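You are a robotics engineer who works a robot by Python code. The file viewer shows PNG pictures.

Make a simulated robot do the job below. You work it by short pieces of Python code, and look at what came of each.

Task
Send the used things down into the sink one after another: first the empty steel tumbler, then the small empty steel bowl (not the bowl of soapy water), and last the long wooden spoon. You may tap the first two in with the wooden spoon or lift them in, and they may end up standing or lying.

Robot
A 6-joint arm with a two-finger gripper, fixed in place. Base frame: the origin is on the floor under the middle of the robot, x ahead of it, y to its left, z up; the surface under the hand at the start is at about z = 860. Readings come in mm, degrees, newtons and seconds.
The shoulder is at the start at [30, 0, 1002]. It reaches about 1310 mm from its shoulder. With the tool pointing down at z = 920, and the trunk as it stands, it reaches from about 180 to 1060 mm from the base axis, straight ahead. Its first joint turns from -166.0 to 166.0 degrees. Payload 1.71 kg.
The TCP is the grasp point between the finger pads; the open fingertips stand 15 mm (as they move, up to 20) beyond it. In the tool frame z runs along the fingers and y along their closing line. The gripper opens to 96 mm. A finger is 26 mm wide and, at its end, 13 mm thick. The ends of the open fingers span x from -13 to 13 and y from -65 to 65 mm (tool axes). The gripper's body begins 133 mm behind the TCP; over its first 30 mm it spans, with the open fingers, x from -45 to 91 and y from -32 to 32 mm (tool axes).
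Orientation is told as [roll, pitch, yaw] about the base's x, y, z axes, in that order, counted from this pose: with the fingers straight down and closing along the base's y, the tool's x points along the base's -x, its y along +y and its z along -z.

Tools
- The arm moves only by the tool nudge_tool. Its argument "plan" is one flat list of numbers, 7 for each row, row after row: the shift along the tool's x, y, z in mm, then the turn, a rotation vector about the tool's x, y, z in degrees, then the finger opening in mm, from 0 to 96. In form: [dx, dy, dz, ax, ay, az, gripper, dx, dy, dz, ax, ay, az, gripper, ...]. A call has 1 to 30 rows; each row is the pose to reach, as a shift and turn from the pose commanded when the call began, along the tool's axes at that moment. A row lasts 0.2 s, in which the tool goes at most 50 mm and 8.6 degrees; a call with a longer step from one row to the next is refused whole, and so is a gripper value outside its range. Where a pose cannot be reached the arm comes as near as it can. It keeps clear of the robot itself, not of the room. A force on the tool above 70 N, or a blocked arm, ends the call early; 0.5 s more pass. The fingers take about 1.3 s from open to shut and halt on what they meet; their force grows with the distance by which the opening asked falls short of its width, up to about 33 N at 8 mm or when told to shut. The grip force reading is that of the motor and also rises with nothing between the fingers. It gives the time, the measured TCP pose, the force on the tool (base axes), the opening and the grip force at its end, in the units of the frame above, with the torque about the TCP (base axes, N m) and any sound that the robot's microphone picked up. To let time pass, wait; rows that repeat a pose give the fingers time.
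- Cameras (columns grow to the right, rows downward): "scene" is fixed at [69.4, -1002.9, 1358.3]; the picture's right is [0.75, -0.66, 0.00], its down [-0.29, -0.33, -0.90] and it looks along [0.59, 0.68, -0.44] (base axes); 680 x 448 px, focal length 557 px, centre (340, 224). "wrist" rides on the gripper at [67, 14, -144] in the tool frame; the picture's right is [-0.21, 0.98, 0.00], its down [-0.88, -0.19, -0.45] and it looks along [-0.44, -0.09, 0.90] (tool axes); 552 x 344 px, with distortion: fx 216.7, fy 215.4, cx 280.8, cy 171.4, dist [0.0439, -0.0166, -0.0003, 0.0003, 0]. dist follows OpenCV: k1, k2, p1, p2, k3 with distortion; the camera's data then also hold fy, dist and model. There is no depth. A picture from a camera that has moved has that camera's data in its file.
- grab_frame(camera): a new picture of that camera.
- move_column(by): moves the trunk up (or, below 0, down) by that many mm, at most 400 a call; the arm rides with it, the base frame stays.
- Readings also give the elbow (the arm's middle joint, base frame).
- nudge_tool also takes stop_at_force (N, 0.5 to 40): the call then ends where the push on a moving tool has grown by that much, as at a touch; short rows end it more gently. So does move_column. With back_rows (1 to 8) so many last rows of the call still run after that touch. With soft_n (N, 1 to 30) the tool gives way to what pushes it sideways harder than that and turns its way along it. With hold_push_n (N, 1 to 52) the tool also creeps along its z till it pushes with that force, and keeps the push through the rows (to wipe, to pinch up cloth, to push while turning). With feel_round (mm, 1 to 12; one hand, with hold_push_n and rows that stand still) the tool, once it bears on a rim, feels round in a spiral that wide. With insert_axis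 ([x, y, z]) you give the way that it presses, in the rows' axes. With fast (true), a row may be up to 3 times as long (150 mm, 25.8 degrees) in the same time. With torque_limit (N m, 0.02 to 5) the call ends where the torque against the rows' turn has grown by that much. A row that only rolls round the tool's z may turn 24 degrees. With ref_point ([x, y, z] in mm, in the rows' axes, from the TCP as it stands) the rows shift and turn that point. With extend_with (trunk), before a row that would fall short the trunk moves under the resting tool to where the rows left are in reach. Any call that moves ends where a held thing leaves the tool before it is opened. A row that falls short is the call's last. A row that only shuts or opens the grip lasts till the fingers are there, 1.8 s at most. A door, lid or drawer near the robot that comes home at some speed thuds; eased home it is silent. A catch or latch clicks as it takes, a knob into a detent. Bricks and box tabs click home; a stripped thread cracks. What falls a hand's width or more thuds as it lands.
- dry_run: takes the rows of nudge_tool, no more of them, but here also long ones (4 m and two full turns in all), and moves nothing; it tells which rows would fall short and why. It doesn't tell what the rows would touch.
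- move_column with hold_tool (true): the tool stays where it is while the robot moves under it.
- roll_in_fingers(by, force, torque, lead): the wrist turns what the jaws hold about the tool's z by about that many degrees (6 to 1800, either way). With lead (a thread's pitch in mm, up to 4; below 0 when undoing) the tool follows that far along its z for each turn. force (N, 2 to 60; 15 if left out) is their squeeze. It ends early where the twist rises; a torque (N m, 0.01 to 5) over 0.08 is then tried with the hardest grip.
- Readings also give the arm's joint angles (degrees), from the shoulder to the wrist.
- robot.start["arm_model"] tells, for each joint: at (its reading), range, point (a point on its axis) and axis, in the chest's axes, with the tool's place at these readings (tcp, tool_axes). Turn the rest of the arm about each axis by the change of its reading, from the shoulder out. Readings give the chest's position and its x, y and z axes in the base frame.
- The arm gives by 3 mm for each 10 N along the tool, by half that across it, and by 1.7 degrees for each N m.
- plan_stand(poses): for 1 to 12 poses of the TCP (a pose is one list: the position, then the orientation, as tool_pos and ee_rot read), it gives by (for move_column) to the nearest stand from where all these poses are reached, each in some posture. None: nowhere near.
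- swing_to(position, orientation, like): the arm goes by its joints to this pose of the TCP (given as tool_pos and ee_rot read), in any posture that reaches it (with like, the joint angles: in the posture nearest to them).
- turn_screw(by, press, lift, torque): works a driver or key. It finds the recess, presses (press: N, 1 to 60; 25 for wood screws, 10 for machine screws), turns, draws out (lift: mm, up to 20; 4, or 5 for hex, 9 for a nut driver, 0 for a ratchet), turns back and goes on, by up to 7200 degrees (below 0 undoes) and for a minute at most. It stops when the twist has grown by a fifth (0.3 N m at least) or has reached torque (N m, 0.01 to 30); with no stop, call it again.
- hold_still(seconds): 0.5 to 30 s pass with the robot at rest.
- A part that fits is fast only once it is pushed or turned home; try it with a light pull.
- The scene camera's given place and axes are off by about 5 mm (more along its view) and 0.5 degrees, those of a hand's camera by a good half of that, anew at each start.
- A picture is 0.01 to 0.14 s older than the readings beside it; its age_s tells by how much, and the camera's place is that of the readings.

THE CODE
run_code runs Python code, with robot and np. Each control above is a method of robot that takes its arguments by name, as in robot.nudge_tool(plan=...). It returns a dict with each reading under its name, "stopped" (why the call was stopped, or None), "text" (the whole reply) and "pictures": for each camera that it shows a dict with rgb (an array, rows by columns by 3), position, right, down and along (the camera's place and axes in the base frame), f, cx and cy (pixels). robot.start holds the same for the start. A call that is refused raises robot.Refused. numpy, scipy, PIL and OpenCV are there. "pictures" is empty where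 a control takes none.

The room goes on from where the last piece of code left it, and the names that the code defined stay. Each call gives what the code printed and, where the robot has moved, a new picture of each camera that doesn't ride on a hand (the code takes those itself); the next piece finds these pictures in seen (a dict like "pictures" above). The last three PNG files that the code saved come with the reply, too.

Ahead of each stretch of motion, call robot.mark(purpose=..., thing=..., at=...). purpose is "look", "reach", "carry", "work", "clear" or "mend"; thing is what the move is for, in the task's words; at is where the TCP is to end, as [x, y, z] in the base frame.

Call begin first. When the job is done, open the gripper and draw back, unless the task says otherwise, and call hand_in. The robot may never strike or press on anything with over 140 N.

Request:
begin()

```text
The code runs in /workdir/runs/start0.
t: 0.0
tool_pos: [457.4, -305.3, 1141.0]
ee_rot: [0.0, 0.1, 0.0]
contact_force: [-0.2, 0.2, -0.1]
torque: [-0.01, 0.0, -0.02]
opening: 96.0
finger_force: 0.1
joint angles: [36.9, -4.9, 0.0, 102.4, 0.5, 89.3, -36.9]
elbow: [-4.3, 24.1, 1499.7]
trunk travel left (down, up): [-169.0, 221.0]
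chest position: [15.3, -0.2, 1001.3]
chest axes: [[0.9999, -0.0002, -0.0156], [0.0002, 1.0, 0.0], [0.0156, 0.0, 0.9999]]
at 0 s; pictures: scene
```

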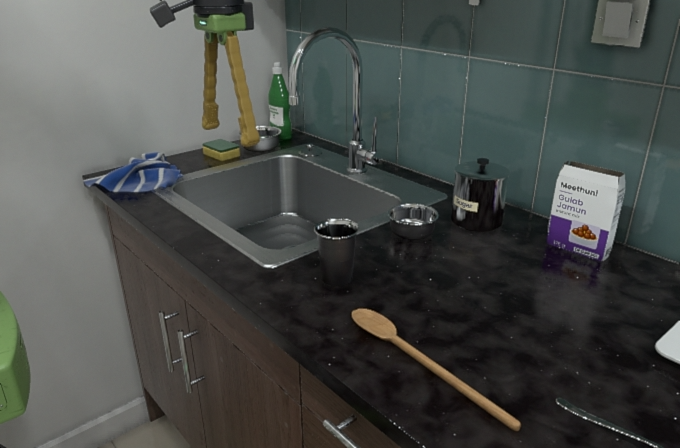

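```python
from PIL import Image
import cv2
print(robot.start.keys())
for k,v in robot.start.items():
    if k not in('pictures',): print(k, v)
s=robot.grab_frame(camera='scene'); w=robot.grab_frame(camera='wrist')
S=s['pictures']['scene']; W=w['pictures']['wrist']
print({k:v for k,v in S.items() if k!='rgb'})
print({k:v for k,v in W.items() if k!='rgb'})
Image.fromarray(S['rgb']).resize((1360*1,896),Image.LANCZOS).save('s.png')
Image.fromarray(W['rgb']).resize((1104,688),Image.LANCZOS).save('w.png')
```

```text
dict_keys(['stopped', 'text', 't', 'tool_pos', 'ee_rot', 'contact_force', 'torque', 'opening', 'finger_force', 'joint angles', 'elbow', 'trunk travel left (down, up)', 'chest position', 'chest axes', 'pictures', 'arm_model'])
stopped None
text t: 0.0
tool_pos: [457.4, -305.3, 1141.0]
ee_rot: [0.0, 0.1, 0.0]
contact_force: [-0.2, 0.2, -0.1]
torque: [-0.01, 0.0, -0.02]
opening: 96.0
finger_force: 0.1
joint angles: [36.9, -4.9, 0.0, 102.4, 0.5, 89.3, -36.9]
elbow: [-4.3, 24.1, 1499.7]
trunk travel left (down, up): [-169.0, 221.0]
chest position: [15.3, -0.2, 1001.3]
chest axes: [[0.9999, -0.0002, -0.0156], [0.0002, 1.0, 0.0], [0.0156, 0.0, 0.9999]]
t 0.0
tool_pos [457.4, -305.3, 1141.0]
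ee_rot [0.0, 0.1, 0.0]
contact_force [-0.2, 0.2, -0.1]
torque [-0.01, 0.0, -0.02]
opening 96.0
finger_force 0.1
joint angles [36.9, -4.9, 0.0, 102.4, 0.5, 89.3, -36.9]
elbow [-4.3, 24.1, 1499.7]
trunk travel left (down, up) [-169.0, 221.0]
chest position [15.3, -0.2, 1001.3]
chest axes [[0.9999, -0.0002, -0.0156], [0.0002, 1.0, 0.0], [0.0156, 0.0, 0.9999]]
arm_model {'at': [36.88, -4.9, 0.0, 102.36, 0.45, 89.3, -36.86], 'range': [[-164.0, 164.0], [-52.0, 84.0], [0.0, 0.0], [28.0, 167.0], [-164.0, 164.0], [-115.0, 115.0], [-172.0, 172.0]], 'point': [[17.2, 0.0, -177.3], [14.4, 0.0, 0.6], [1.8, 7.7, 149.7], [-27.5, 25.6, 497.4], [334.1, -244.5, 404.4], [414.1, -304.5, 405.7], [416.0, -304.6, 340.7]], 'axis': [[0.0156, 0.0, -0.9999], [0.0, 0.0, 0.0], [0.0, 0.0, 0.0], [0.0, 0.0, 0.0], [0.7999, -0.6001, 0.0125], [0.5999, 0.7999, 0.0172], [0.0301, -0.001, -0.9996]], 'slides': [False, False, False, False, False, False, False], 'tcp': [421.7, -304.8, 153.8], 'tool_axes': [[-0.9996, 0.0004, -0.0301], [0.0004, 1.0, -0.001], [0.0301, -0.001, -0.9996]]}
{'position': array([   69.4, -1002.9,  1358.3]), 'right': array([ 0.7512, -0.6601,  0.    ]), 'down': array([-0.2876, -0.3274, -0.9001]), 'along': array([ 0.5941,  0.6761, -0.4358]), 'f': 557.0, 'cx': 340.0, 'cy': 224.0, 'age_s': 0.094}
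{'position': array([ 389.5, -289.9, 1287.7]), 'right': array([ 0.2058,  0.9786, -0.0026]), 'down': array([ 0.8772, -0.1832,  0.4438]), 'along': array([ 0.4338, -0.0936, -0.8961]), 'f': 216.7, 'cx': 280.8, 'cy': 171.4, 'fy': 215.4, 'dist': array([ 0.0439, -0.0166, -0.0003,  0.0003,  0.    ]), 'model': 'radial', 'age_s': 0.034}
at 0 s; pictures: s.png, w.png
```

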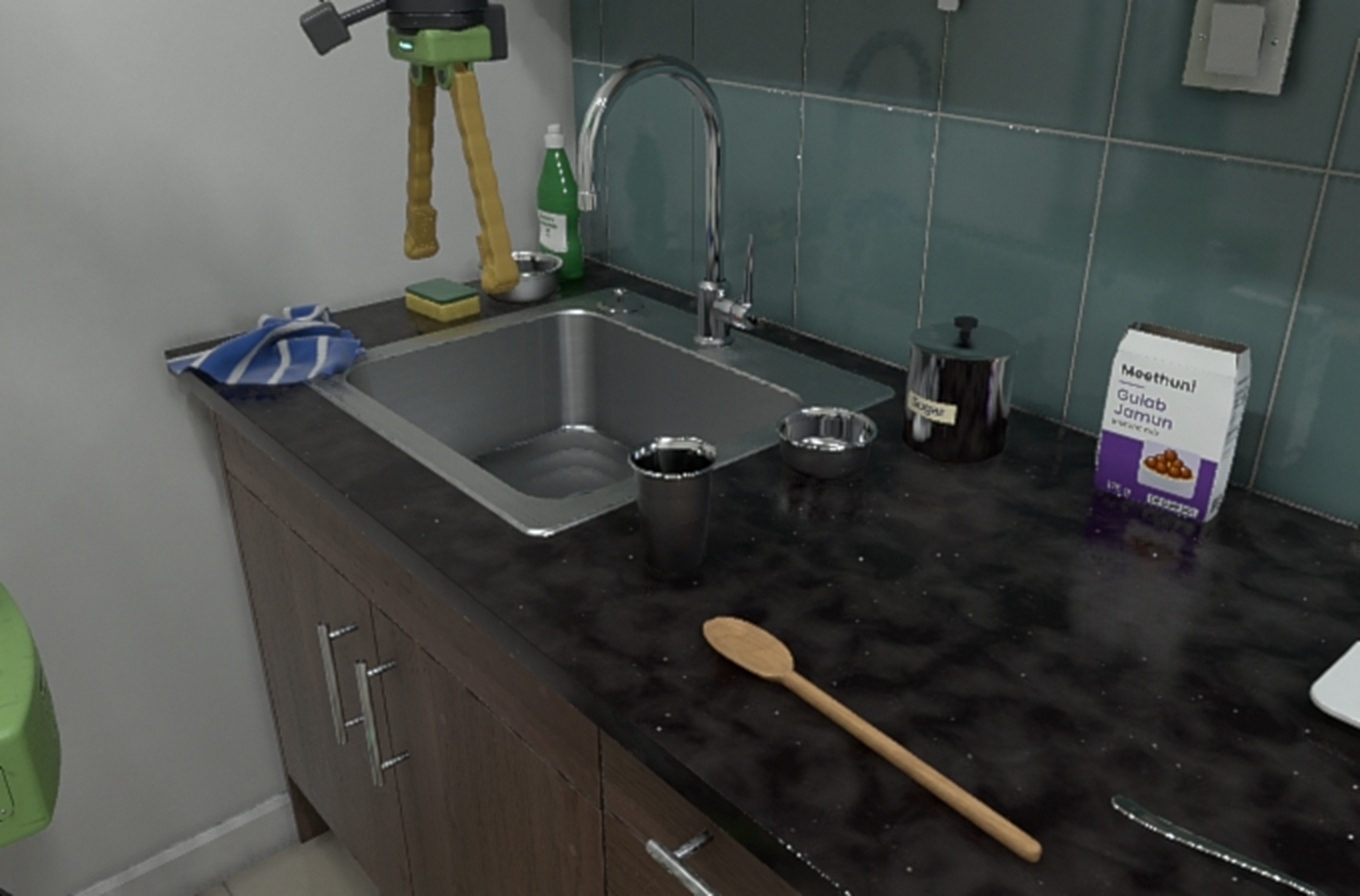

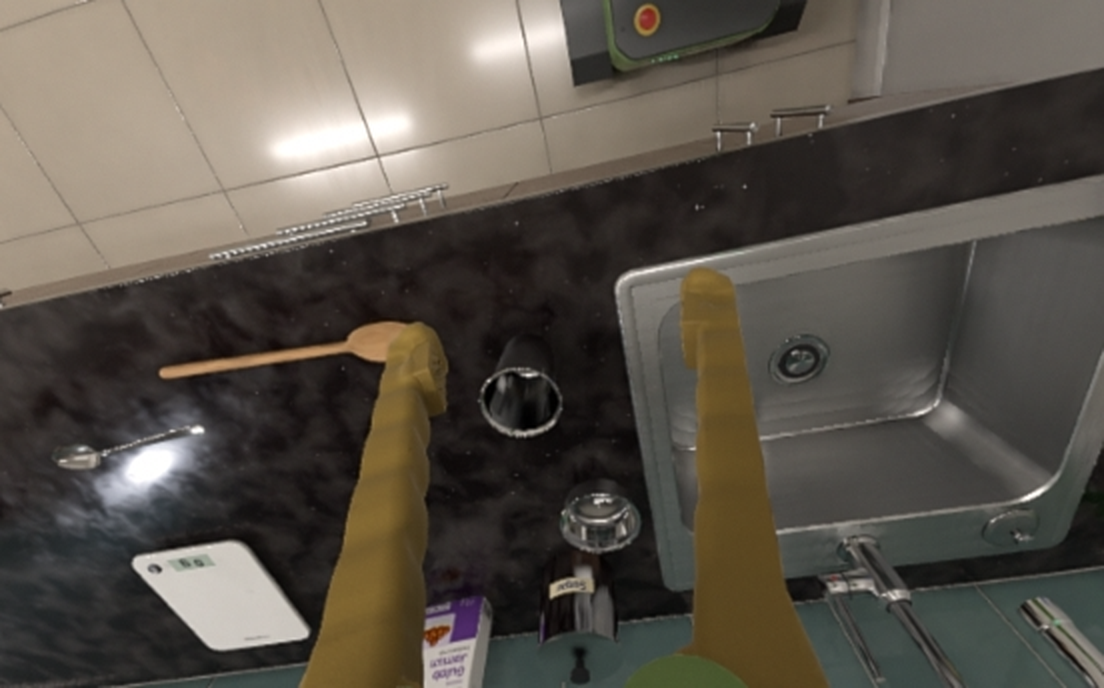

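```python
def crop(P,x0,y0,x1,y1,k,name,gam=1.0):
    im=Image.fromarray((255*(P['rgb'][y0:y1,x0:x1]/255.)**gam).astype(np.uint8)).resize(((x1-x0)*k,(y1-y0)*k),Image.BICUBIC)
    from PIL import ImageDraw
    d=ImageDraw.Draw(im)
    for x in range((x0+9)//10*10,x1,10):
        X=(x-x0+.5)*k; d.line([X,0,X,8],fill=(255,255,0)); d.text((X+2,8),str(x),fill=(255,255,0))
    for y in range((y0+9)//10*10,y1,10):
        Y=(y-y0+.5)*k; d.line([0,Y,8,Y],fill=(255,255,0)); d.text((10,Y-5),str(y),fill=(255,255,0))
    im.save(name)
def ray(P,u,v):
    if 'dist' in P:
        K=np.array([[P['f'],0,P['cx']],[0,P['fy'],P['cy']],[0,0,1.]])
        x,y=cv2.undistortPoints(np.array([[[u,v]]],float),K,np.array(P['dist'],float))[0,0]
    else: x,y=(u-P['cx'])/P['f'],(v-P['cy'])/P['f']
    d=np.array(P['right'])*x+np.array(P['down'])*y+np.array(P['along'])
    return np.array(P['position'],float),d/np.linalg.norm(d)
def onz(P,u,v,z):
    o,d=ray(P,u,v); return o+d*(z-o[2])/d[2]
def proj(P,X):
    X=np.atleast_2d(np.array(X,float))-P['position']
    c=np.stack([X@P['right'],X@P['down'],X@P['along']],1)
    if 'dist' in P:
        K=np.array([[P['f'],0,P['cx']],[0,P['fy'],P['cy']],[0,0,1.]])
        return cv2.projectPoints(c,np.zeros(3),np.zeros(3),K,np.array(P['dist'],float))[0][:,0]
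    return np.stack([c[:,0]/c[:,2]*P['f']+P['cx'],c[:,1]/c[:,2]*P['f']+P['cy']],1)
def tri(*obs):
    A=np.zeros((3,3));b=np.zeros(3);rs=[]
    for P,u,v in obs:
        o,d=ray(P,u,v);M=np.eye(3)-np.outer(d,d);A+=M;b+=M@o;rs.append((o,M))
    X=np.linalg.solve(A,b)
    return X.round(1),[round(float(np.linalg.norm(M@(X-o))),1) for o,M in rs]
np.set_printoptions(precision=2,suppress=True)
crop(S,295,185,455,305,8,'a.png',0.7)
crop(W,220,150,340,295,7,'b.png',0.7)
crop(S,180,60,340,170,7,'c.png',0.8)
```

```text
at 0 s; pictures: a.png, b.png, c.png
```

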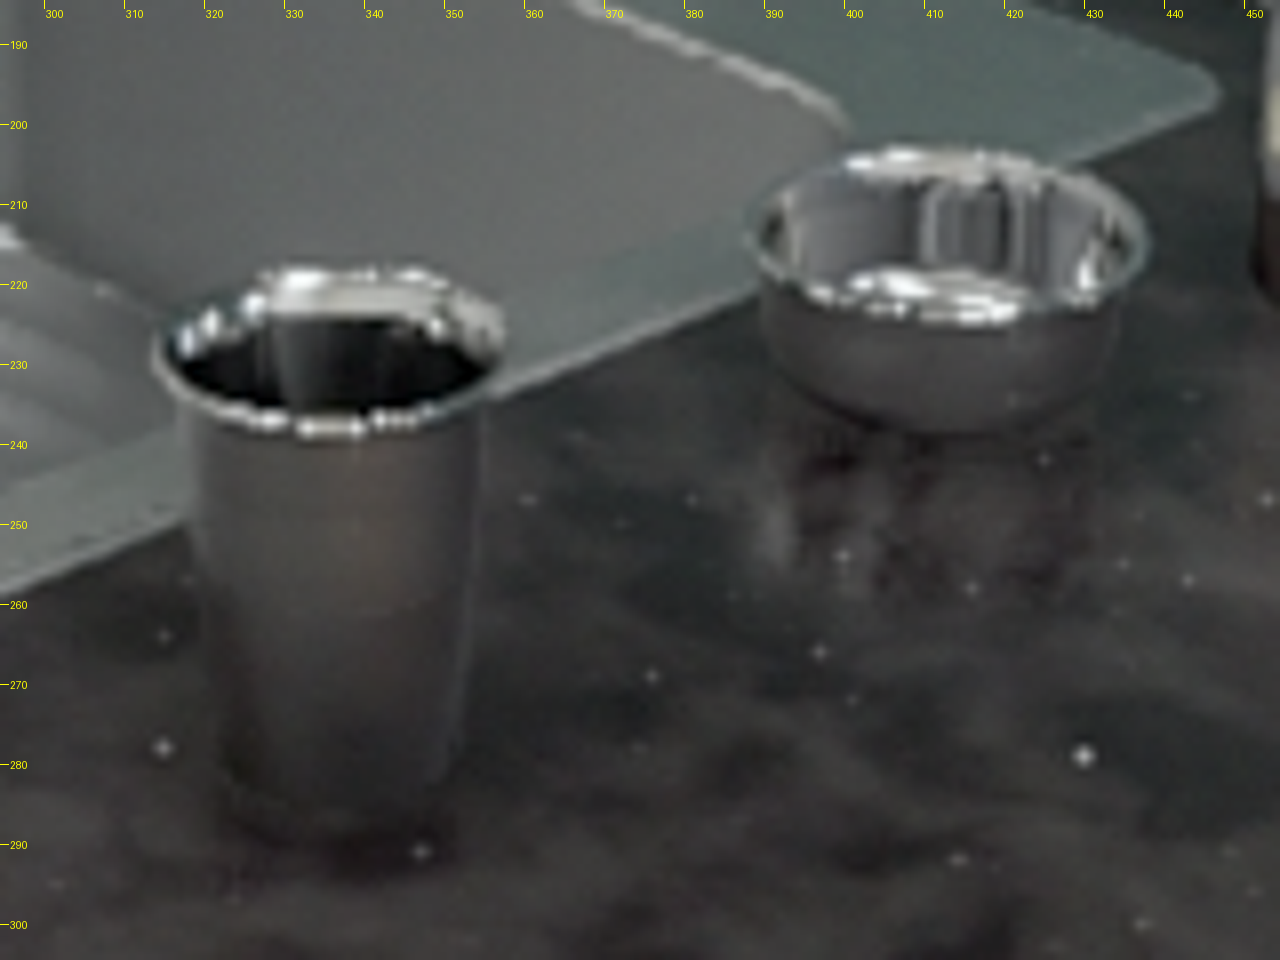

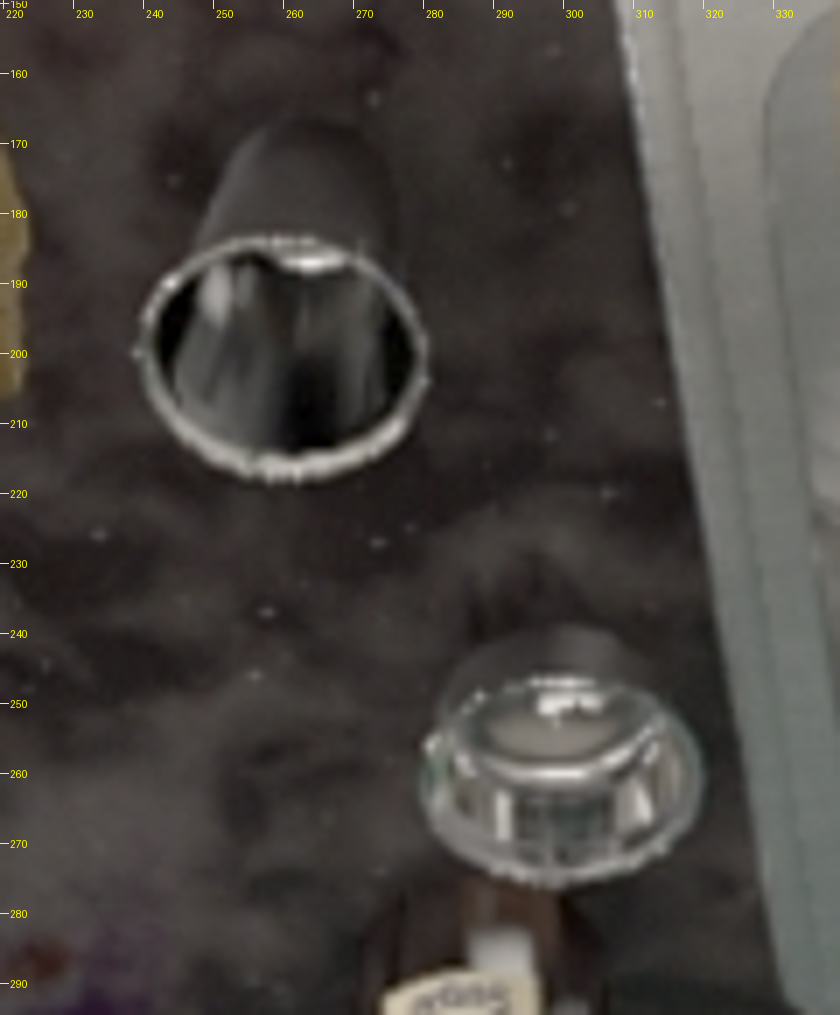

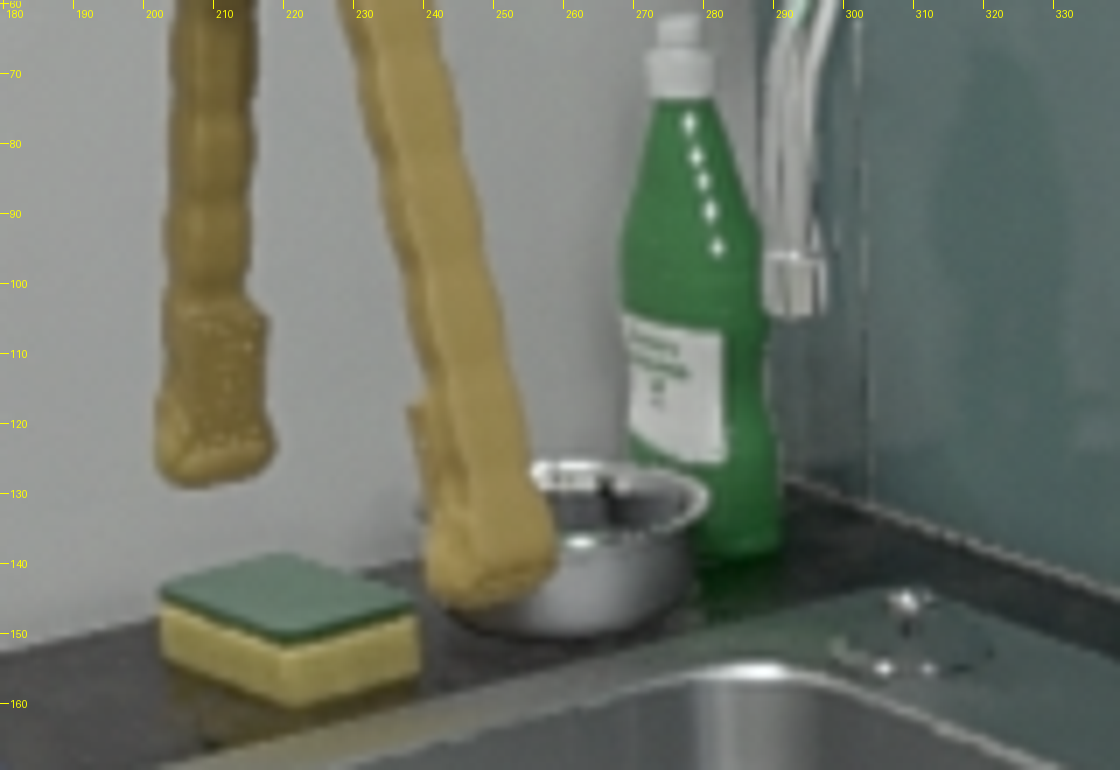

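```python
print('tumb rim',tri((S,335.5,228.5),(W,260,200.5)))
print('bowl rim',tri((S,413,213.7),(W,299.8,261)))
print('spoon end',tri((S,519,427),(W,80,186.5)))
print('spoon neck',tri((S,393,338),(W,174,173.5)))
print('sink corner',tri((S,269,267),(W,309,139)))
print('tap base',tri((S,356,170),(W,429,275)))
print('tap spout',tri((S,293,104),(W,516,303)))
print('plug',tri((S,310,151),(W,505,263)))
for P,pts in ((S,[(313.7,228.5),(357.5,228),(335.5,218.2),(335.5,239)]),(W,[(239.3,200),(280.7,201),(260,183.3),(260,218)])):
    print([onz(P,*p,965) for p in pts])
for P,pts in ((S,[(387.8,213.5),(438.3,214),(413,203),(413,224.7)]),(W,[(279.5,260),(320,261),(300,246.2),(299,276)])):
    print([onz(P,*p,900) for p in pts])
crop(W,290,70,552,344,4,'a.png',0.8)
crop(S,140,130,460,280,4,'b.png',0.8)
crop(S,340,295,540,440,6,'c.png',0.8)
```

```text
tumb rim (array([ 607.6, -376.8,  948.9]), [2.0, 2.0])
bowl rim (array([ 847.4, -337.5,  889. ]), [1.8, 1.8])
spoon end (array([ 542.1, -779.2,  862.6]), [1.1, 1.1])
spoon neck (array([ 554.3, -565.2,  861.3]), [1.1, 1.1])
sink corner (array([ 543.2, -263.8,  850.1]), [4.4, 4.4])
tap base (array([1022. ,   15.7,  843.7]), [1.2, 1.2])
tap spout (array([ 824.3,   18.3, 1051.1]), [0.9, 0.9])
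plug (array([1025.9,  222.8,  839.5]), [4.5, 4.5])
[array([ 563.21, -377.43,  965.  ]), array([ 616.88, -422.19,  965.  ]), array([ 614.51, -371.26,  965.  ]), array([ 565.5 , -427.86,  965.  ])]
[array([ 586.45, -407.48,  965.  ]), array([ 603.63, -335.96,  965.  ]), array([ 560.79, -363.08,  965.  ]), array([ 632.91, -381.42,  965.  ])]
[array([ 795.96, -318.32,  900.  ]), array([ 868.66, -385.32,  900.  ]), array([ 871.58, -316.44,  900.  ]), array([ 795.44, -384.91,  900.  ])]
[array([ 818.61, -384.48,  900.  ]), array([ 842.05, -286.45,  900.  ]), array([ 783.48, -326.78,  900.  ]), array([ 885.25, -346.91,  900.  ])]
at 0 s; pictures: a.png, b.png, c.png
```

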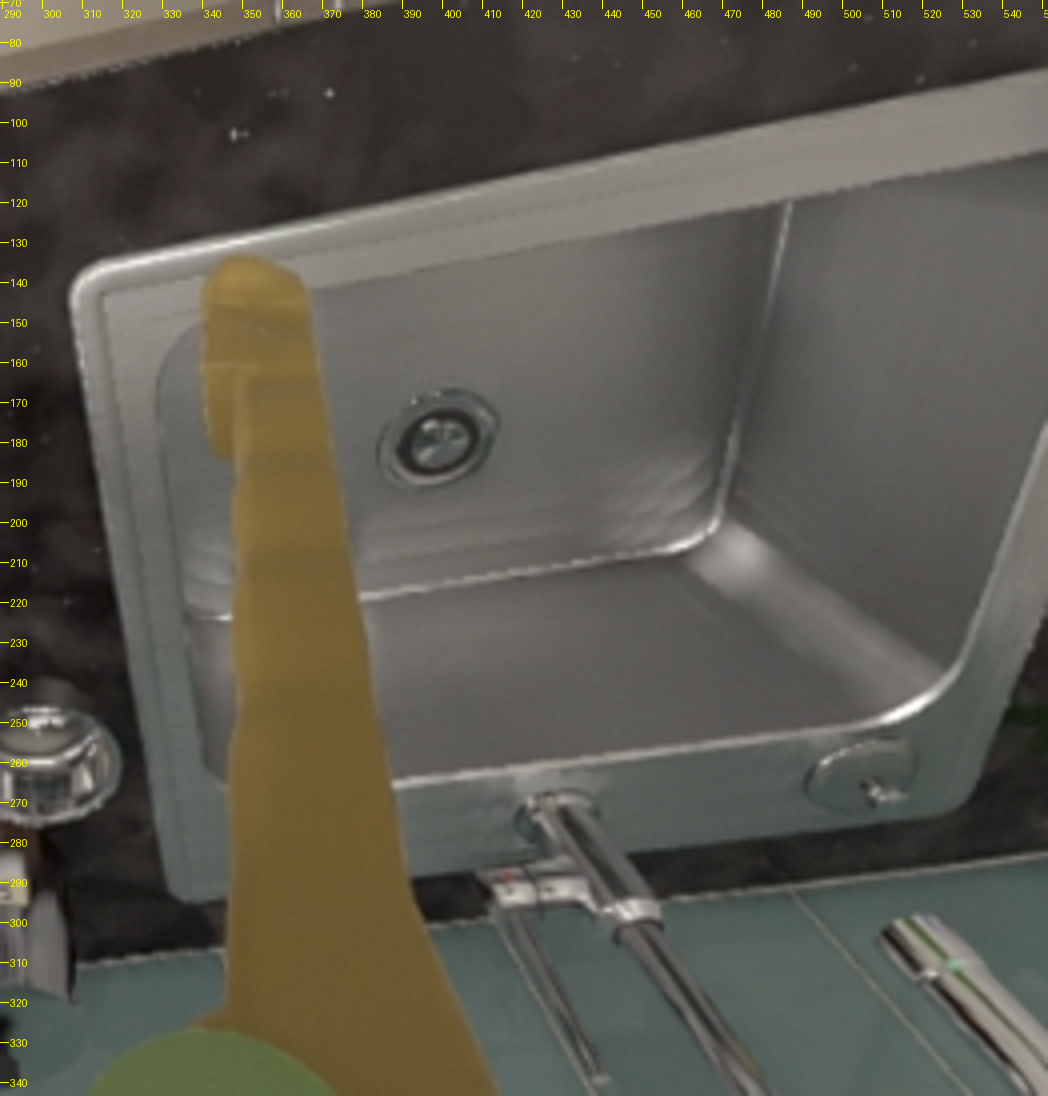

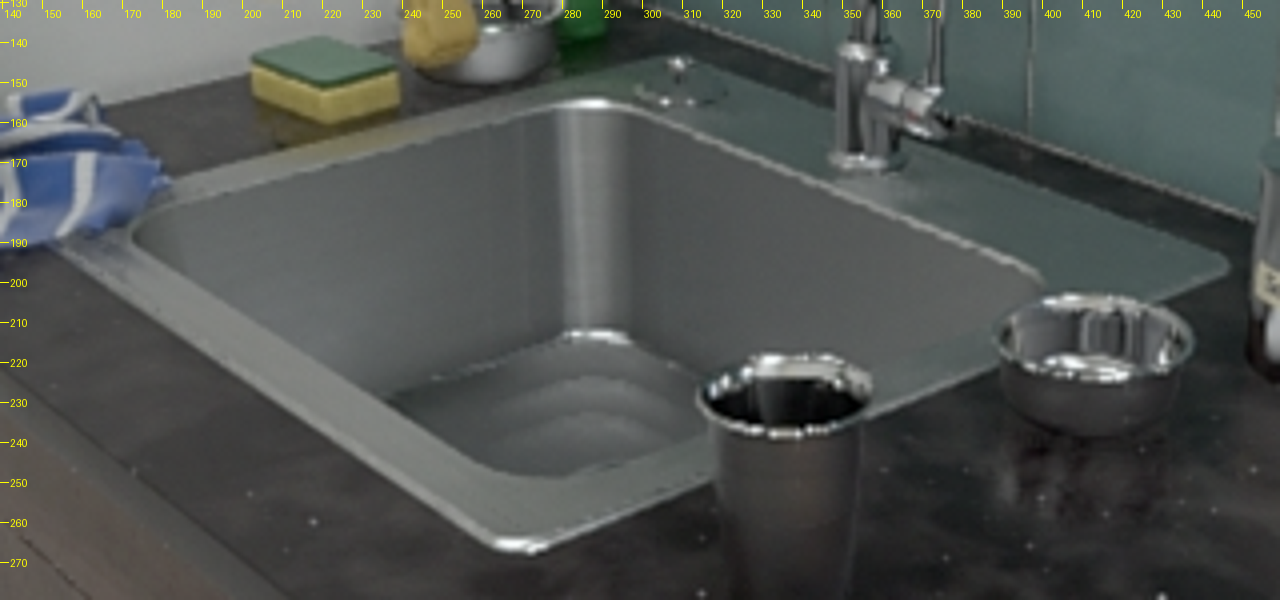

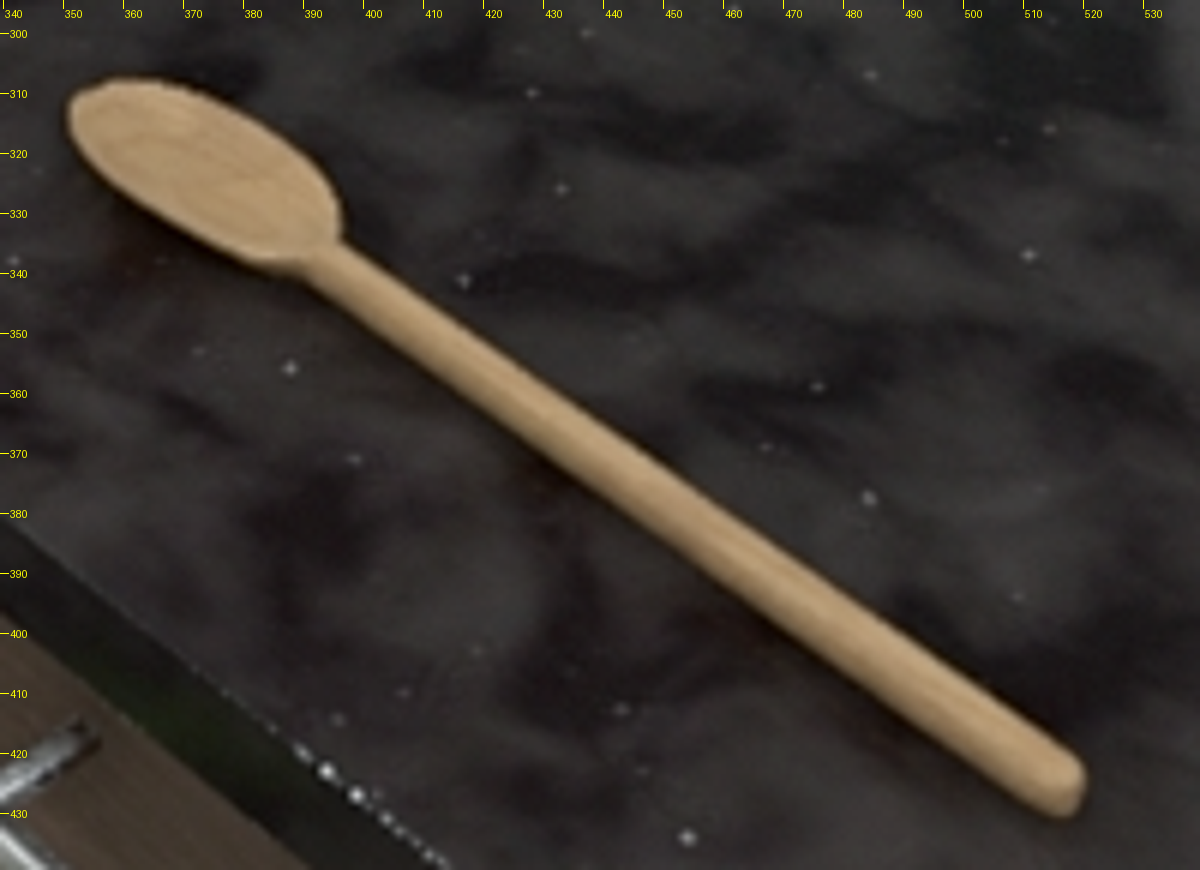

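```python
for z in (850,860):
    print('z',z)
    print(' W near edge',[onz(W,*p,z)[:2] for p in [(370,141),(450,125.5),(545,108)]])
    print(' W right edge',[onz(W,*p,z)[:2] for p in [(329,175),(335,222),(339,255)]])
    print(' W far edge',[onz(W,*p,z)[:2] for p in [(392,264.5),(450,257.5),(500,251)]])
    print(' W left edge',[onz(W,*p,z)[:2] for p in [(533,225),(550,178)]])
    print(' S near',[onz(S,*p,z)[:2] for p in [(180,196),(220,221),(255,244)]])
    print(' S left',[onz(S,*p,z)[:2] for p in [(190,179),(230,168),(265,158)]])
    print(' S far',[onz(S,*p,z)[:2] for p in [(310,161),(350,177),(390,194)]])
    print(' S right',[onz(S,*p,z)[:2] for p in [(290,247),(315,239)]])
print('far-left bottom corner',tri((S,288,213.5),(W,466,202.5)))
print('far-left top corner',tri((S,287,155.5),(W,521,244)))
for z in (660,680,700): print(z,'drain',onz(W,399,179,z),'floor far edge',onz(W,385,218.5,z),onz(W,450,207.5,z),'left',onz(W,486,122,z),onz(W,473,180,z),'S left',onz(S,247,224,z))
print('tumb base', onz(S,335.5,288,855), onz(W,264,166.5,855))
print('bowl base', onz(S,413,239,855), onz(W,300,238.5,855))
print('sugar',onz(S,477,230,855), tri((S,483,161),(W,290,339)))
print('finger tips proj',proj(S,[[457.4,-305.3+56,1126],[457.4,-305.3-56,1126]]),proj(W,[[457.4,-305.3+56,1126],[457.4,-305.3-56,1126]]))
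print('spoon',[onz(S,*p,865) for p in [(353,311),(393,338),(519,427)]])
```

```text
z 850
 W near edge [array([ 569.76, -138.58]), array([569.89,  16.02]), array([571.69, 186.77])]
 W right edge [array([ 632.7 , -230.59]), array([ 770.41, -230.78]), array([ 887.57, -231.79])]
 W far edge [array([952.24, -90.64]), array([953.35,  61.11]), array([953.06, 185.44])]
 W left edge [array([875.37, 245.28]), array([739.6 , 244.42])]
 S near [array([580.59, 145.24]), array([581.07, -35.64]), array([ 578.81, -172.15])]
 S left [array([650.44, 229.51]), array([768.12, 232.69]), array([883.29, 238.37])]
 S far [array([961.48, 136.51]), array([961.92, -25.6 ]), array([ 957.89, -170.24])]
 S right [array([ 622.65, -227.14]), array([ 680.01, -232.88])]
z 860
 W near edge [array([ 565.64, -142.04]), array([565.77,   9.03]), array([567.53, 175.88])]
 W right edge [array([ 627.15, -231.94]), array([ 761.71, -232.13]), array([ 876.19, -233.12])]
 W far edge [array([939.39, -95.2 ]), array([940.47,  53.09]), array([940.18, 174.58])]
 W left edge [array([864.27, 233.05]), array([731.6 , 232.21])]
 S near [array([570.53, 122.65]), array([571.01, -54.67]), array([ 568.78, -188.5 ])]
 S left [array([639.01, 205.26]), array([754.37, 208.38]), array([867.28, 213.95])]
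 S far [array([943.93, 114.1 ]), array([944.36, -44.83]), array([ 940.41, -186.62])]
 S right [array([ 611.76, -242.4 ]), array([ 668.  , -248.03])]
far-left bottom corner (array([943.5, 233.6, 660.8]), [5.4, 5.4])
far-left top corner (array([968.6, 258.4, 830. ]), [4.2, 4.2])
660 drain [799.01  14.36 660.  ] floor far edge [954.68 -29.7  660.  ] [948.84 185.16 660.  ] left [658.73 244.69 660.  ] [850.06 242.02 660.  ] S left [820.38 257.04 660.  ]
680 drain [785.96   4.67 680.  ] floor far edge [936.67 -37.99 680.  ] [931.02 170.02 680.  ] left [650.15 227.65 680.  ] [835.39 225.07 680.  ] S left [798.87 220.96 680.  ]
700 drain [772.92  -5.03 700.  ] floor far edge [918.66 -46.28 700.  ] [913.2  154.88 700.  ] left [641.57 210.62 700.  ] [820.71 208.13 700.  ] S left [777.36 184.87 700.  ]
tumb base [ 587.41 -401.98  855.  ] [ 579.54 -368.84  855.  ]
bowl base [ 818.6  -367.52  855.  ] [ 802.48 -326.47  855.  ]
sugar [ 945.83 -426.48  855.  ] (array([ 988.6, -393.8,  985.5]), [1.7, 1.7])
finger tips proj [[203.62 125.2 ]
 [243.92 142.1 ]] [[349.92 146.47]
 [214.15 172.44]]
spoon [array([ 554.42, -481.22,  865.  ]), array([ 552.11, -568.27,  865.  ]), array([ 541.29, -780.32,  865.  ])]
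at 0 s; pictures: none, as the robot has not moved
```

```python
from scipy.spatial.transform import Rotation as Rot, Slerp
R0=np.diag([-1.,1,-1])
def Rof(e): return Rot.from_euler('xyz',e,degrees=True).as_matrix()@R0
last=robot.start
grip=96.
def show(r):
    print({k:r[k] for k in ('t','tool_pos','ee_rot','contact_force','torque','opening','finger_force','stopped')})
    ex=[l for l in r['text'].split('\n') if l.split(':')[0] not in ('t','tool_pos','ee_rot','contact_force','torque','opening','finger_force','chest axes','chest position')]
    print(ex)
def rounded(pts,rad):
    pts=[np.array(p,float) for p in pts]; out=[pts[0]]
    for i in range(1,len(pts)-1):
        a,b,c=pts[i-1:i+2]; la=np.linalg.norm(a-b); lc=np.linalg.norm(c-b)
        ra=min(rad,la*(0.8 if i==1 else .5)); rc=min(rad,lc*(0.8 if i==len(pts)-2 else .5))
        p=b+(a-b)/la*ra; q=b+(c-b)/lc*rc
        for t in np.linspace(0,1,20): out.append((1-t)**2*p+2*t*(1-t)*b+t*t*q)
    out.append(pts[-1]); return np.array(out)
def mkplan(way,rot=None,g=None,step=42,rad=70,gwin=(0,1),rwin=(0,1),nmin=2):
    p0=np.array(last['tool_pos'],float); Ra=Rof(last['ee_rot']); Rb=Ra if rot is None else Rof(rot)
    g1=grip if g is None else g
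    P=rounded([p0]+list(way),rad); s=np.r_[0,np.cumsum(np.linalg.norm(np.diff(P,axis=0),axis=1))]; L=s[-1]
    rv=Rot.from_matrix(Ra.T@Rb).as_rotvec(degrees=True)
    for n in range(nmin,31):
        v=np.array([min(1,(i+.6)/2.6,(n-i-.4)/3.) for i in range(n)]); u=np.cumsum(v)/v.sum()
        ur=np.clip((u-rwin[0])/(rwin[1]-rwin[0]),0,1)
        if np.diff(np.r_[0,u]).max()*L<=step and np.diff(np.r_[0,ur]).max()*np.linalg.norm(rv)<=8.2: break
    rows=[]
    for ui,uri in zip(u,ur):
        p=np.array([np.interp(ui*L,s,P[:,k]) for k in range(3)])
        gi=g1 if ui>=gwin[0] else grip
        rows+=list(Ra.T@(p-p0))+list(rv*uri)+[gi]
    return [float(x) for x in rows],g1
def go(way,rot=None,g=None,step=42,rad=70,gwin=(0,1),rwin=(0,1),nmin=2,**kw):
    global last,grip
    plan,g1=mkplan(way,rot,g,step,rad,gwin,rwin,nmin)
    last=robot.nudge_tool(plan=plan,**kw); grip=g1; show(last); return last
def fingers(g,n=1):
    global last,grip
    last=robot.nudge_tool(plan=[0,0,0,0,0,0,g]*n); grip=g; show(last); return last
def wpic(name='w.png'):
    P=robot.grab_frame(camera='wrist')['pictures']['wrist']
    Image.fromarray((255*(P['rgb']/255.)**.8).astype(np.uint8)).resize((1104,688),Image.LANCZOS).save(name); return P
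print(robot.plan_stand(poses=[[605,-376,945,0,0,0],[740,-150,760,0,0,0],[845,-385,880,0,0,0],[860,-133,690,0,0,0],[550,-620,870,0,0,-90],[660,30,680,0,0,-90]])['text'])
robot.mark(purpose='reach',thing='empty steel tumbler',at=[605,-376,946])
go([[603,-375,1045],[604,-375.5,1005]],rot=[0,0,0],rad=60)
W1=wpic()
```

```text
by: 0.0
{'t': 2.8, 'tool_pos': [604.0, -375.6, 1007.3], 'ee_rot': [0.0, 0.1, 0.0], 'contact_force': [0.1, -0.2, -0.1], 'torque': [-0.05, -0.04, -0.02], 'opening': 96.0, 'finger_force': 0.0, 'stopped': None}
['joint angles: [34.1, 18.3, 0.0, 116.6, 0.4, 89.3, -34.1]', 'elbow: [160.9, -88.1, 1475.4]', "joints allow a turn about the tool's z of: [200.0, -140.0]", 'trunk travel left (down, up): [-169.0, 221.0]']
at 3 s; pictures: scene, w.png
```

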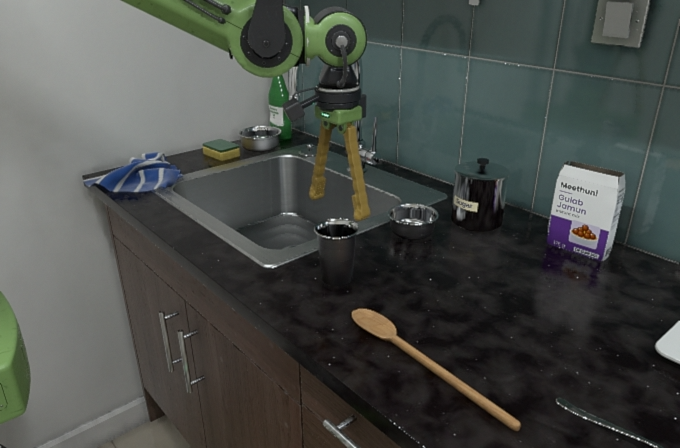

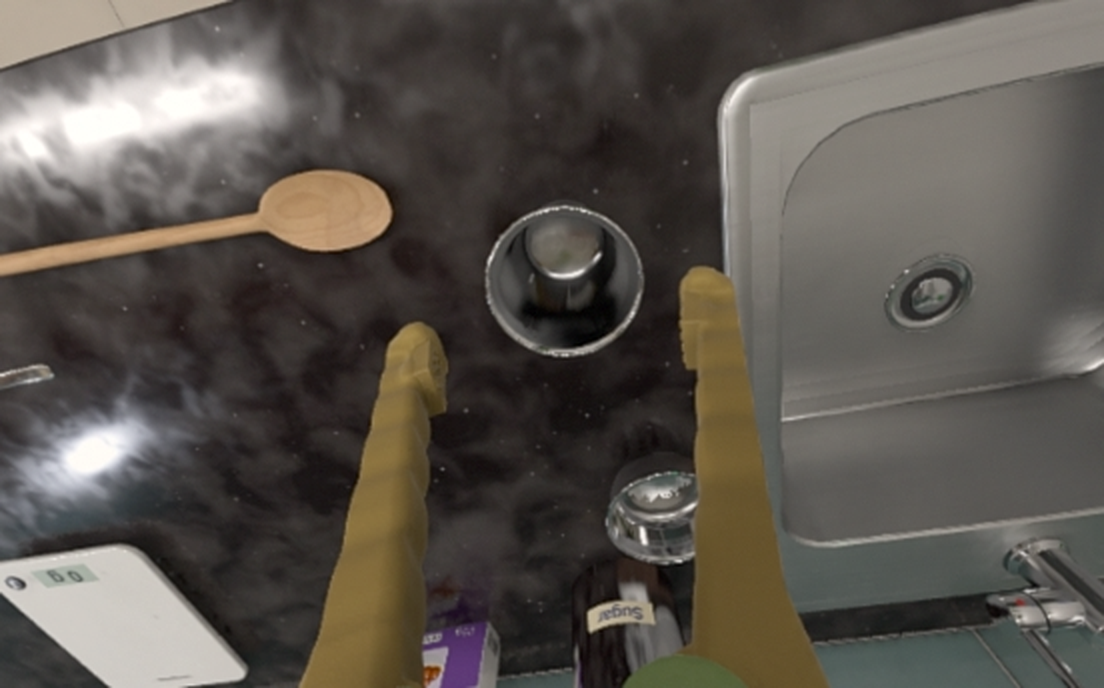

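```python
from scipy.optimize import least_squares
def fitcircle(obs,x0):
    def res(p):
        out=[]
        for P,pts in obs:
            t=np.linspace(0,2*np.pi,1440); C=proj(P,np.c_[p[0]+p[3]*np.cos(t),p[1]+p[3]*np.sin(t),np.full_like(t,p[2])])
            e=[C[:,0].min(),C[:,0].max(),C[:,1].min(),C[:,1].max()]
            out+=[a-b for a,b in zip(e,pts) if b is not None]
        return out
    r=least_squares(res,x0); return r.x,np.array(r.fun)
tw=(W,[239.3,280.7,183.3,218]); tw1=(W1,[242.2,321.8,102.2,178.3]); ts=(S,[313.7,357.5,218.2,239])
print(fitcircle([tw,tw1],[605,-376,950,38])); print(fitcircle([tw,tw1,ts],[605,-376,950,38]))
print('drain',tri((W,399,179),(W1,464.5,146)))
print('neck',tri((W,174,173.5),(W1,130.5,110.5)))
print('sink corner',tri((W,309,139),(W1,364,43)))
crop(W1,225,85,365,295,5,'a.png',.8)
crop(seen['scene'],280,60,440,300,4,'b.png',.8)
crop(seen['scene'],225,110,305,165,12,'c.png',.8)
```

```text
(array([ 600.42, -374.13,  958.62,   37.37]), array([-0.16, -0.33,  0.04, -0.42, -0.01,  0.27,  0.09,  0.1 ]))
(array([ 604.71, -375.69,  950.4 ,   38.71]), array([-0.25,  0.06, -0.68, -0.7 , -0.34, -0.85,  2.33,  1.31, -4.37,
       -1.26,  0.53,  0.55]))
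drain (array([780.8,   0.6, 689. ]), [0.6, 0.6])
neck (array([ 548.7, -556.6,  872.6]), [0.5, 0.5])
sink corner (array([ 534.7, -263.4,  860.9]), [0.7, 0.7])
at 3 s; pictures: a.png, b.png, c.png
```

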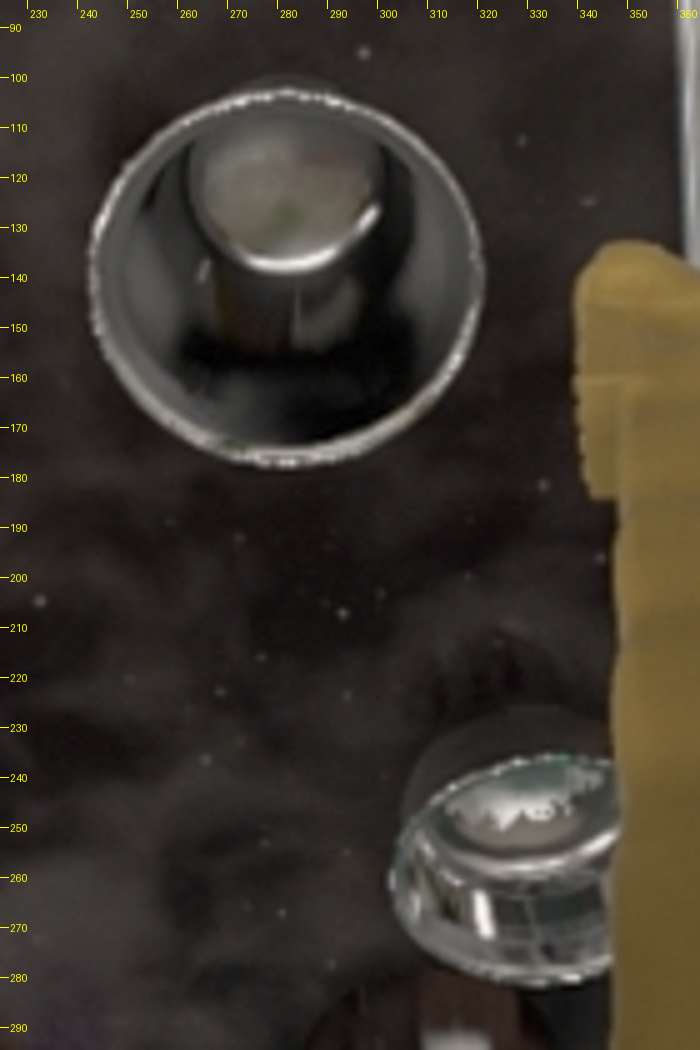

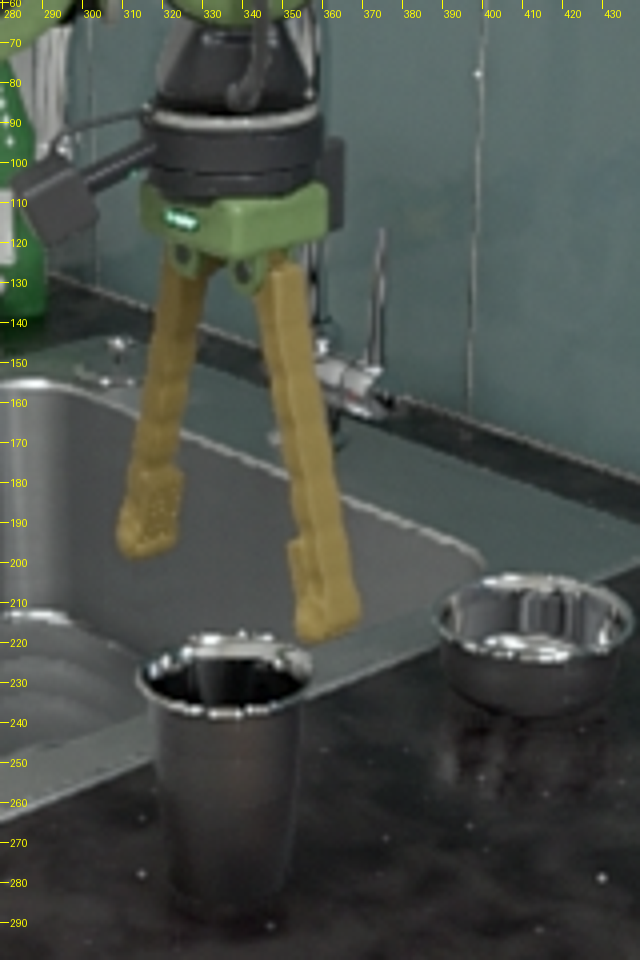

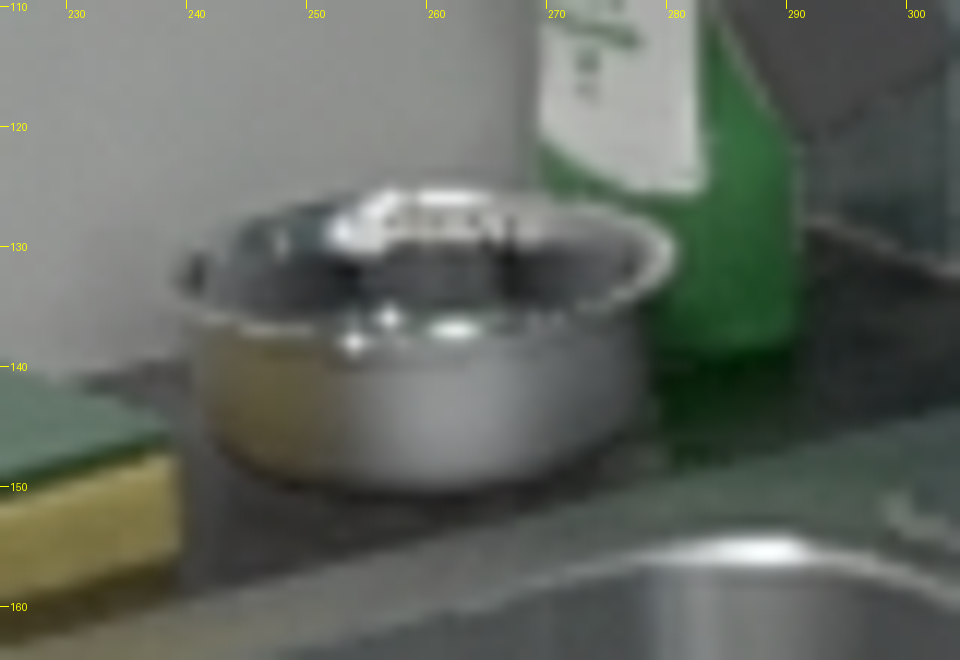

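```python
tp=np.array(last['tool_pos'])
def onx(P,u,v,x):
    o,d=ray(P,u,v); return o+d*(x-o[0])/d[0]
for uv in [(339.5,142),(339.5,160),(342,184),(347,184),(347,230),(347,280),(223,178),(222.5,205),(214,208),(213,250)]:
    print(uv,[onx(W1,*uv,tp[0]+dx)-tp for dx in(-11,11)])
crop(W1,180,120,390,240,6,'a.png',1.0)
bw=(W,[279.5,320,246.2,276]); bw1=(W1,[302,None,235,282.3])
print(fitcircle([bw,bw1],[835,-337,895,50]))
```

```text
(339.5, 142) [array([-11.  ,  45.08,  -4.49]), array([ 11.  ,  56.85, -61.4 ])]
(339.5, 160) [array([-11.  ,  37.96,  25.12]), array([ 11.  ,  47.04, -20.58])]
(342, 184) [array([-11.  ,  32.56,  52.57]), array([11.  , 39.59, 17.27])]
(347, 184) [array([-11.  ,  34.77,  53.37]), array([11.  , 42.64, 18.37])]
(347, 230) [array([-11.  ,  26.34,  84.23]), array([11.  , 31.01, 60.92])]
(347, 280) [array([-11.  ,  20.97, 103.67]), array([11.  , 23.61, 87.72])]
(223, 178) [array([-11.  , -37.17,  19.27]), array([ 11.  , -56.54, -28.64])]
(222.5, 205) [array([-11.  , -29.15,  52.34]), array([ 11.  , -45.49,  16.95])]
(214, 208) [array([-11.  , -33.35,  53.75]), array([ 11.  , -51.28,  18.89])]
(213, 250) [array([-11.  , -25.04,  83.52]), array([ 11.  , -39.83,  59.94])]
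(array([ 826.39, -335.96,  905.81,   51.08]), array([-0.82,  0.38, -0.41, -0.35,  0.29,  0.57, -0.12]))
at 3 s; pictures: a.png
```

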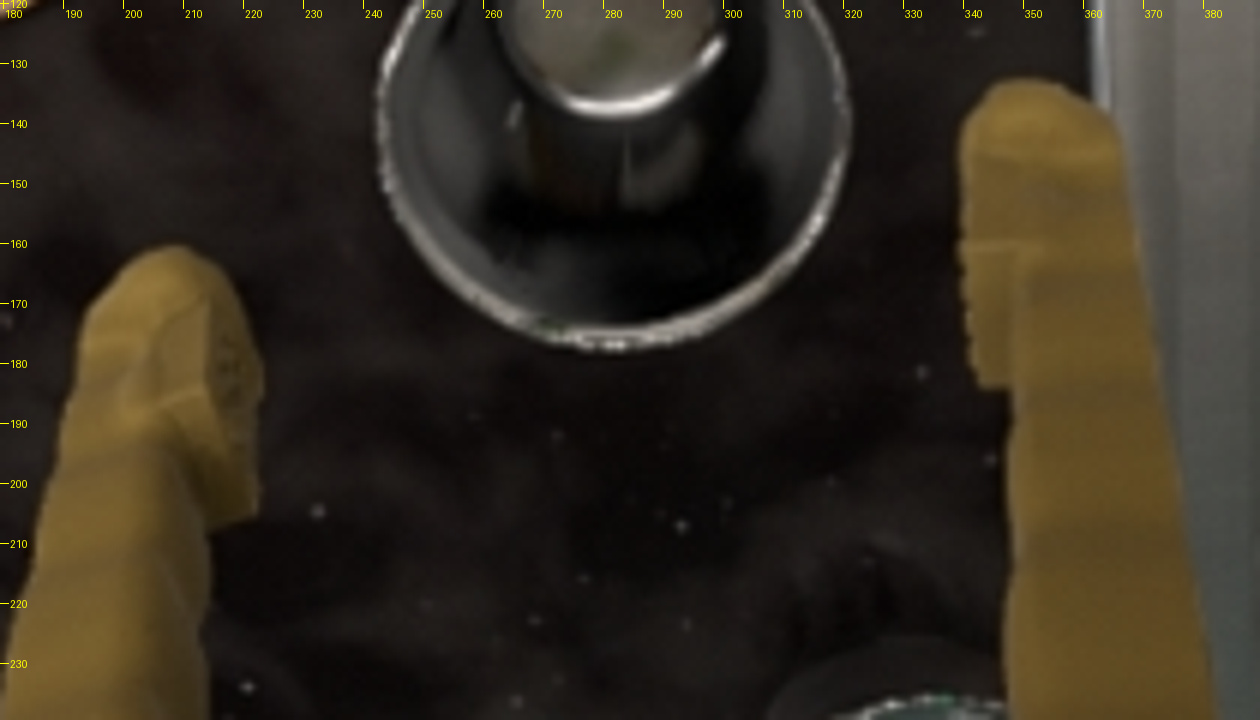

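```python
robot.mark(purpose='reach',thing='empty steel tumbler',at=[600.5,-372,950])
go([[600.8,-372,985],[600.5,-372,950]],step=18,rad=15)
fingers(62)
W2=wpic()
```

```text
{'t': 4.4, 'tool_pos': [600.2, -372.9, 949.6], 'ee_rot': [0.0, 0.1, 0.0], 'contact_force': [-0.2, 0.4, 0.6], 'torque': [-0.01, 0.0, 0.01], 'opening': 96.0, 'finger_force': 0.1, 'stopped': None}
['joint angles: [33.9, 21.3, 0.0, 123.7, 0.4, 89.3, -33.9]', 'elbow: [179.6, -101.9, 1464.6]', "joints allow a turn about the tool's z of: [200.0, -140.0]", 'trunk travel left (down, up): [-169.0, 221.0]']
{'t': 5.6, 'tool_pos': [600.0, -372.8, 949.5], 'ee_rot': [0.0, 0.2, 0.0], 'contact_force': [-0.6, -0.9, 0.1], 'torque': [0.04, -0.02, 0.04], 'opening': 78.8, 'finger_force': 32.8, 'stopped': None}
['mean force: [-0.17, 0.06, -0.18]', 'joint angles: [33.9, 21.3, 0.0, 123.8, 0.3, 89.4, -33.9]', 'elbow: [179.6, -101.9, 1464.6]', "joints allow a turn about the tool's z of: [200.0, -140.0]", 'trunk travel left (down, up): [-169.0, 221.0]']
at 6 s; pictures: scene, w.png
```

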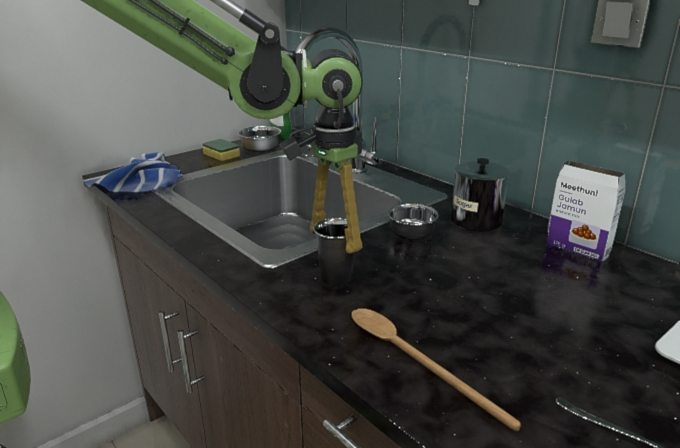

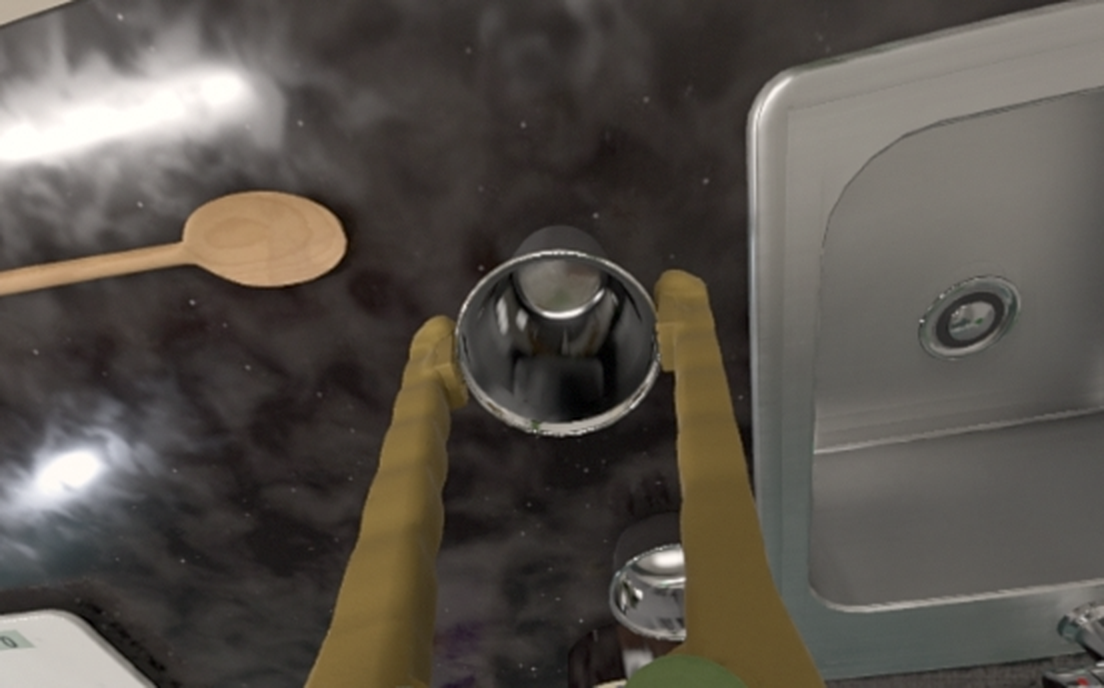

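```python
print('drain',tri((W,399,179),(W1,464.5,146),(W2,484.5,158.5)))
robot.mark(purpose='carry',thing='empty steel tumbler',at=[735,-135,777])
go([[600,-372,1015],[735,-135,1015],[735,-135,798]],rot=[0,0,0],step=36,rad=70)
W3=wpic()
```

```text
drain (array([782.2,   1.1, 688.3]), [1.4, 0.7, 1.8])
{'t': 9.4, 'tool_pos': [736.1, -134.9, 798.7], 'ee_rot': [0.1, -0.1, 0.1], 'contact_force': [-0.7, 0.0, -0.2], 'torque': [0.04, -0.02, 0.01], 'opening': 78.8, 'finger_force': 33.0, 'stopped': None}
['joint angles: [11.1, 36.1, 0.0, 138.1, 0.2, 89.1, -11.0]', 'elbow: [318.3, -60.2, 1402.4]', "joints allow a turn about the tool's z of: [180.0, -160.0]", 'trunk travel left (down, up): [-169.0, 221.0]']
at 9 s; pictures: scene, w.png
```

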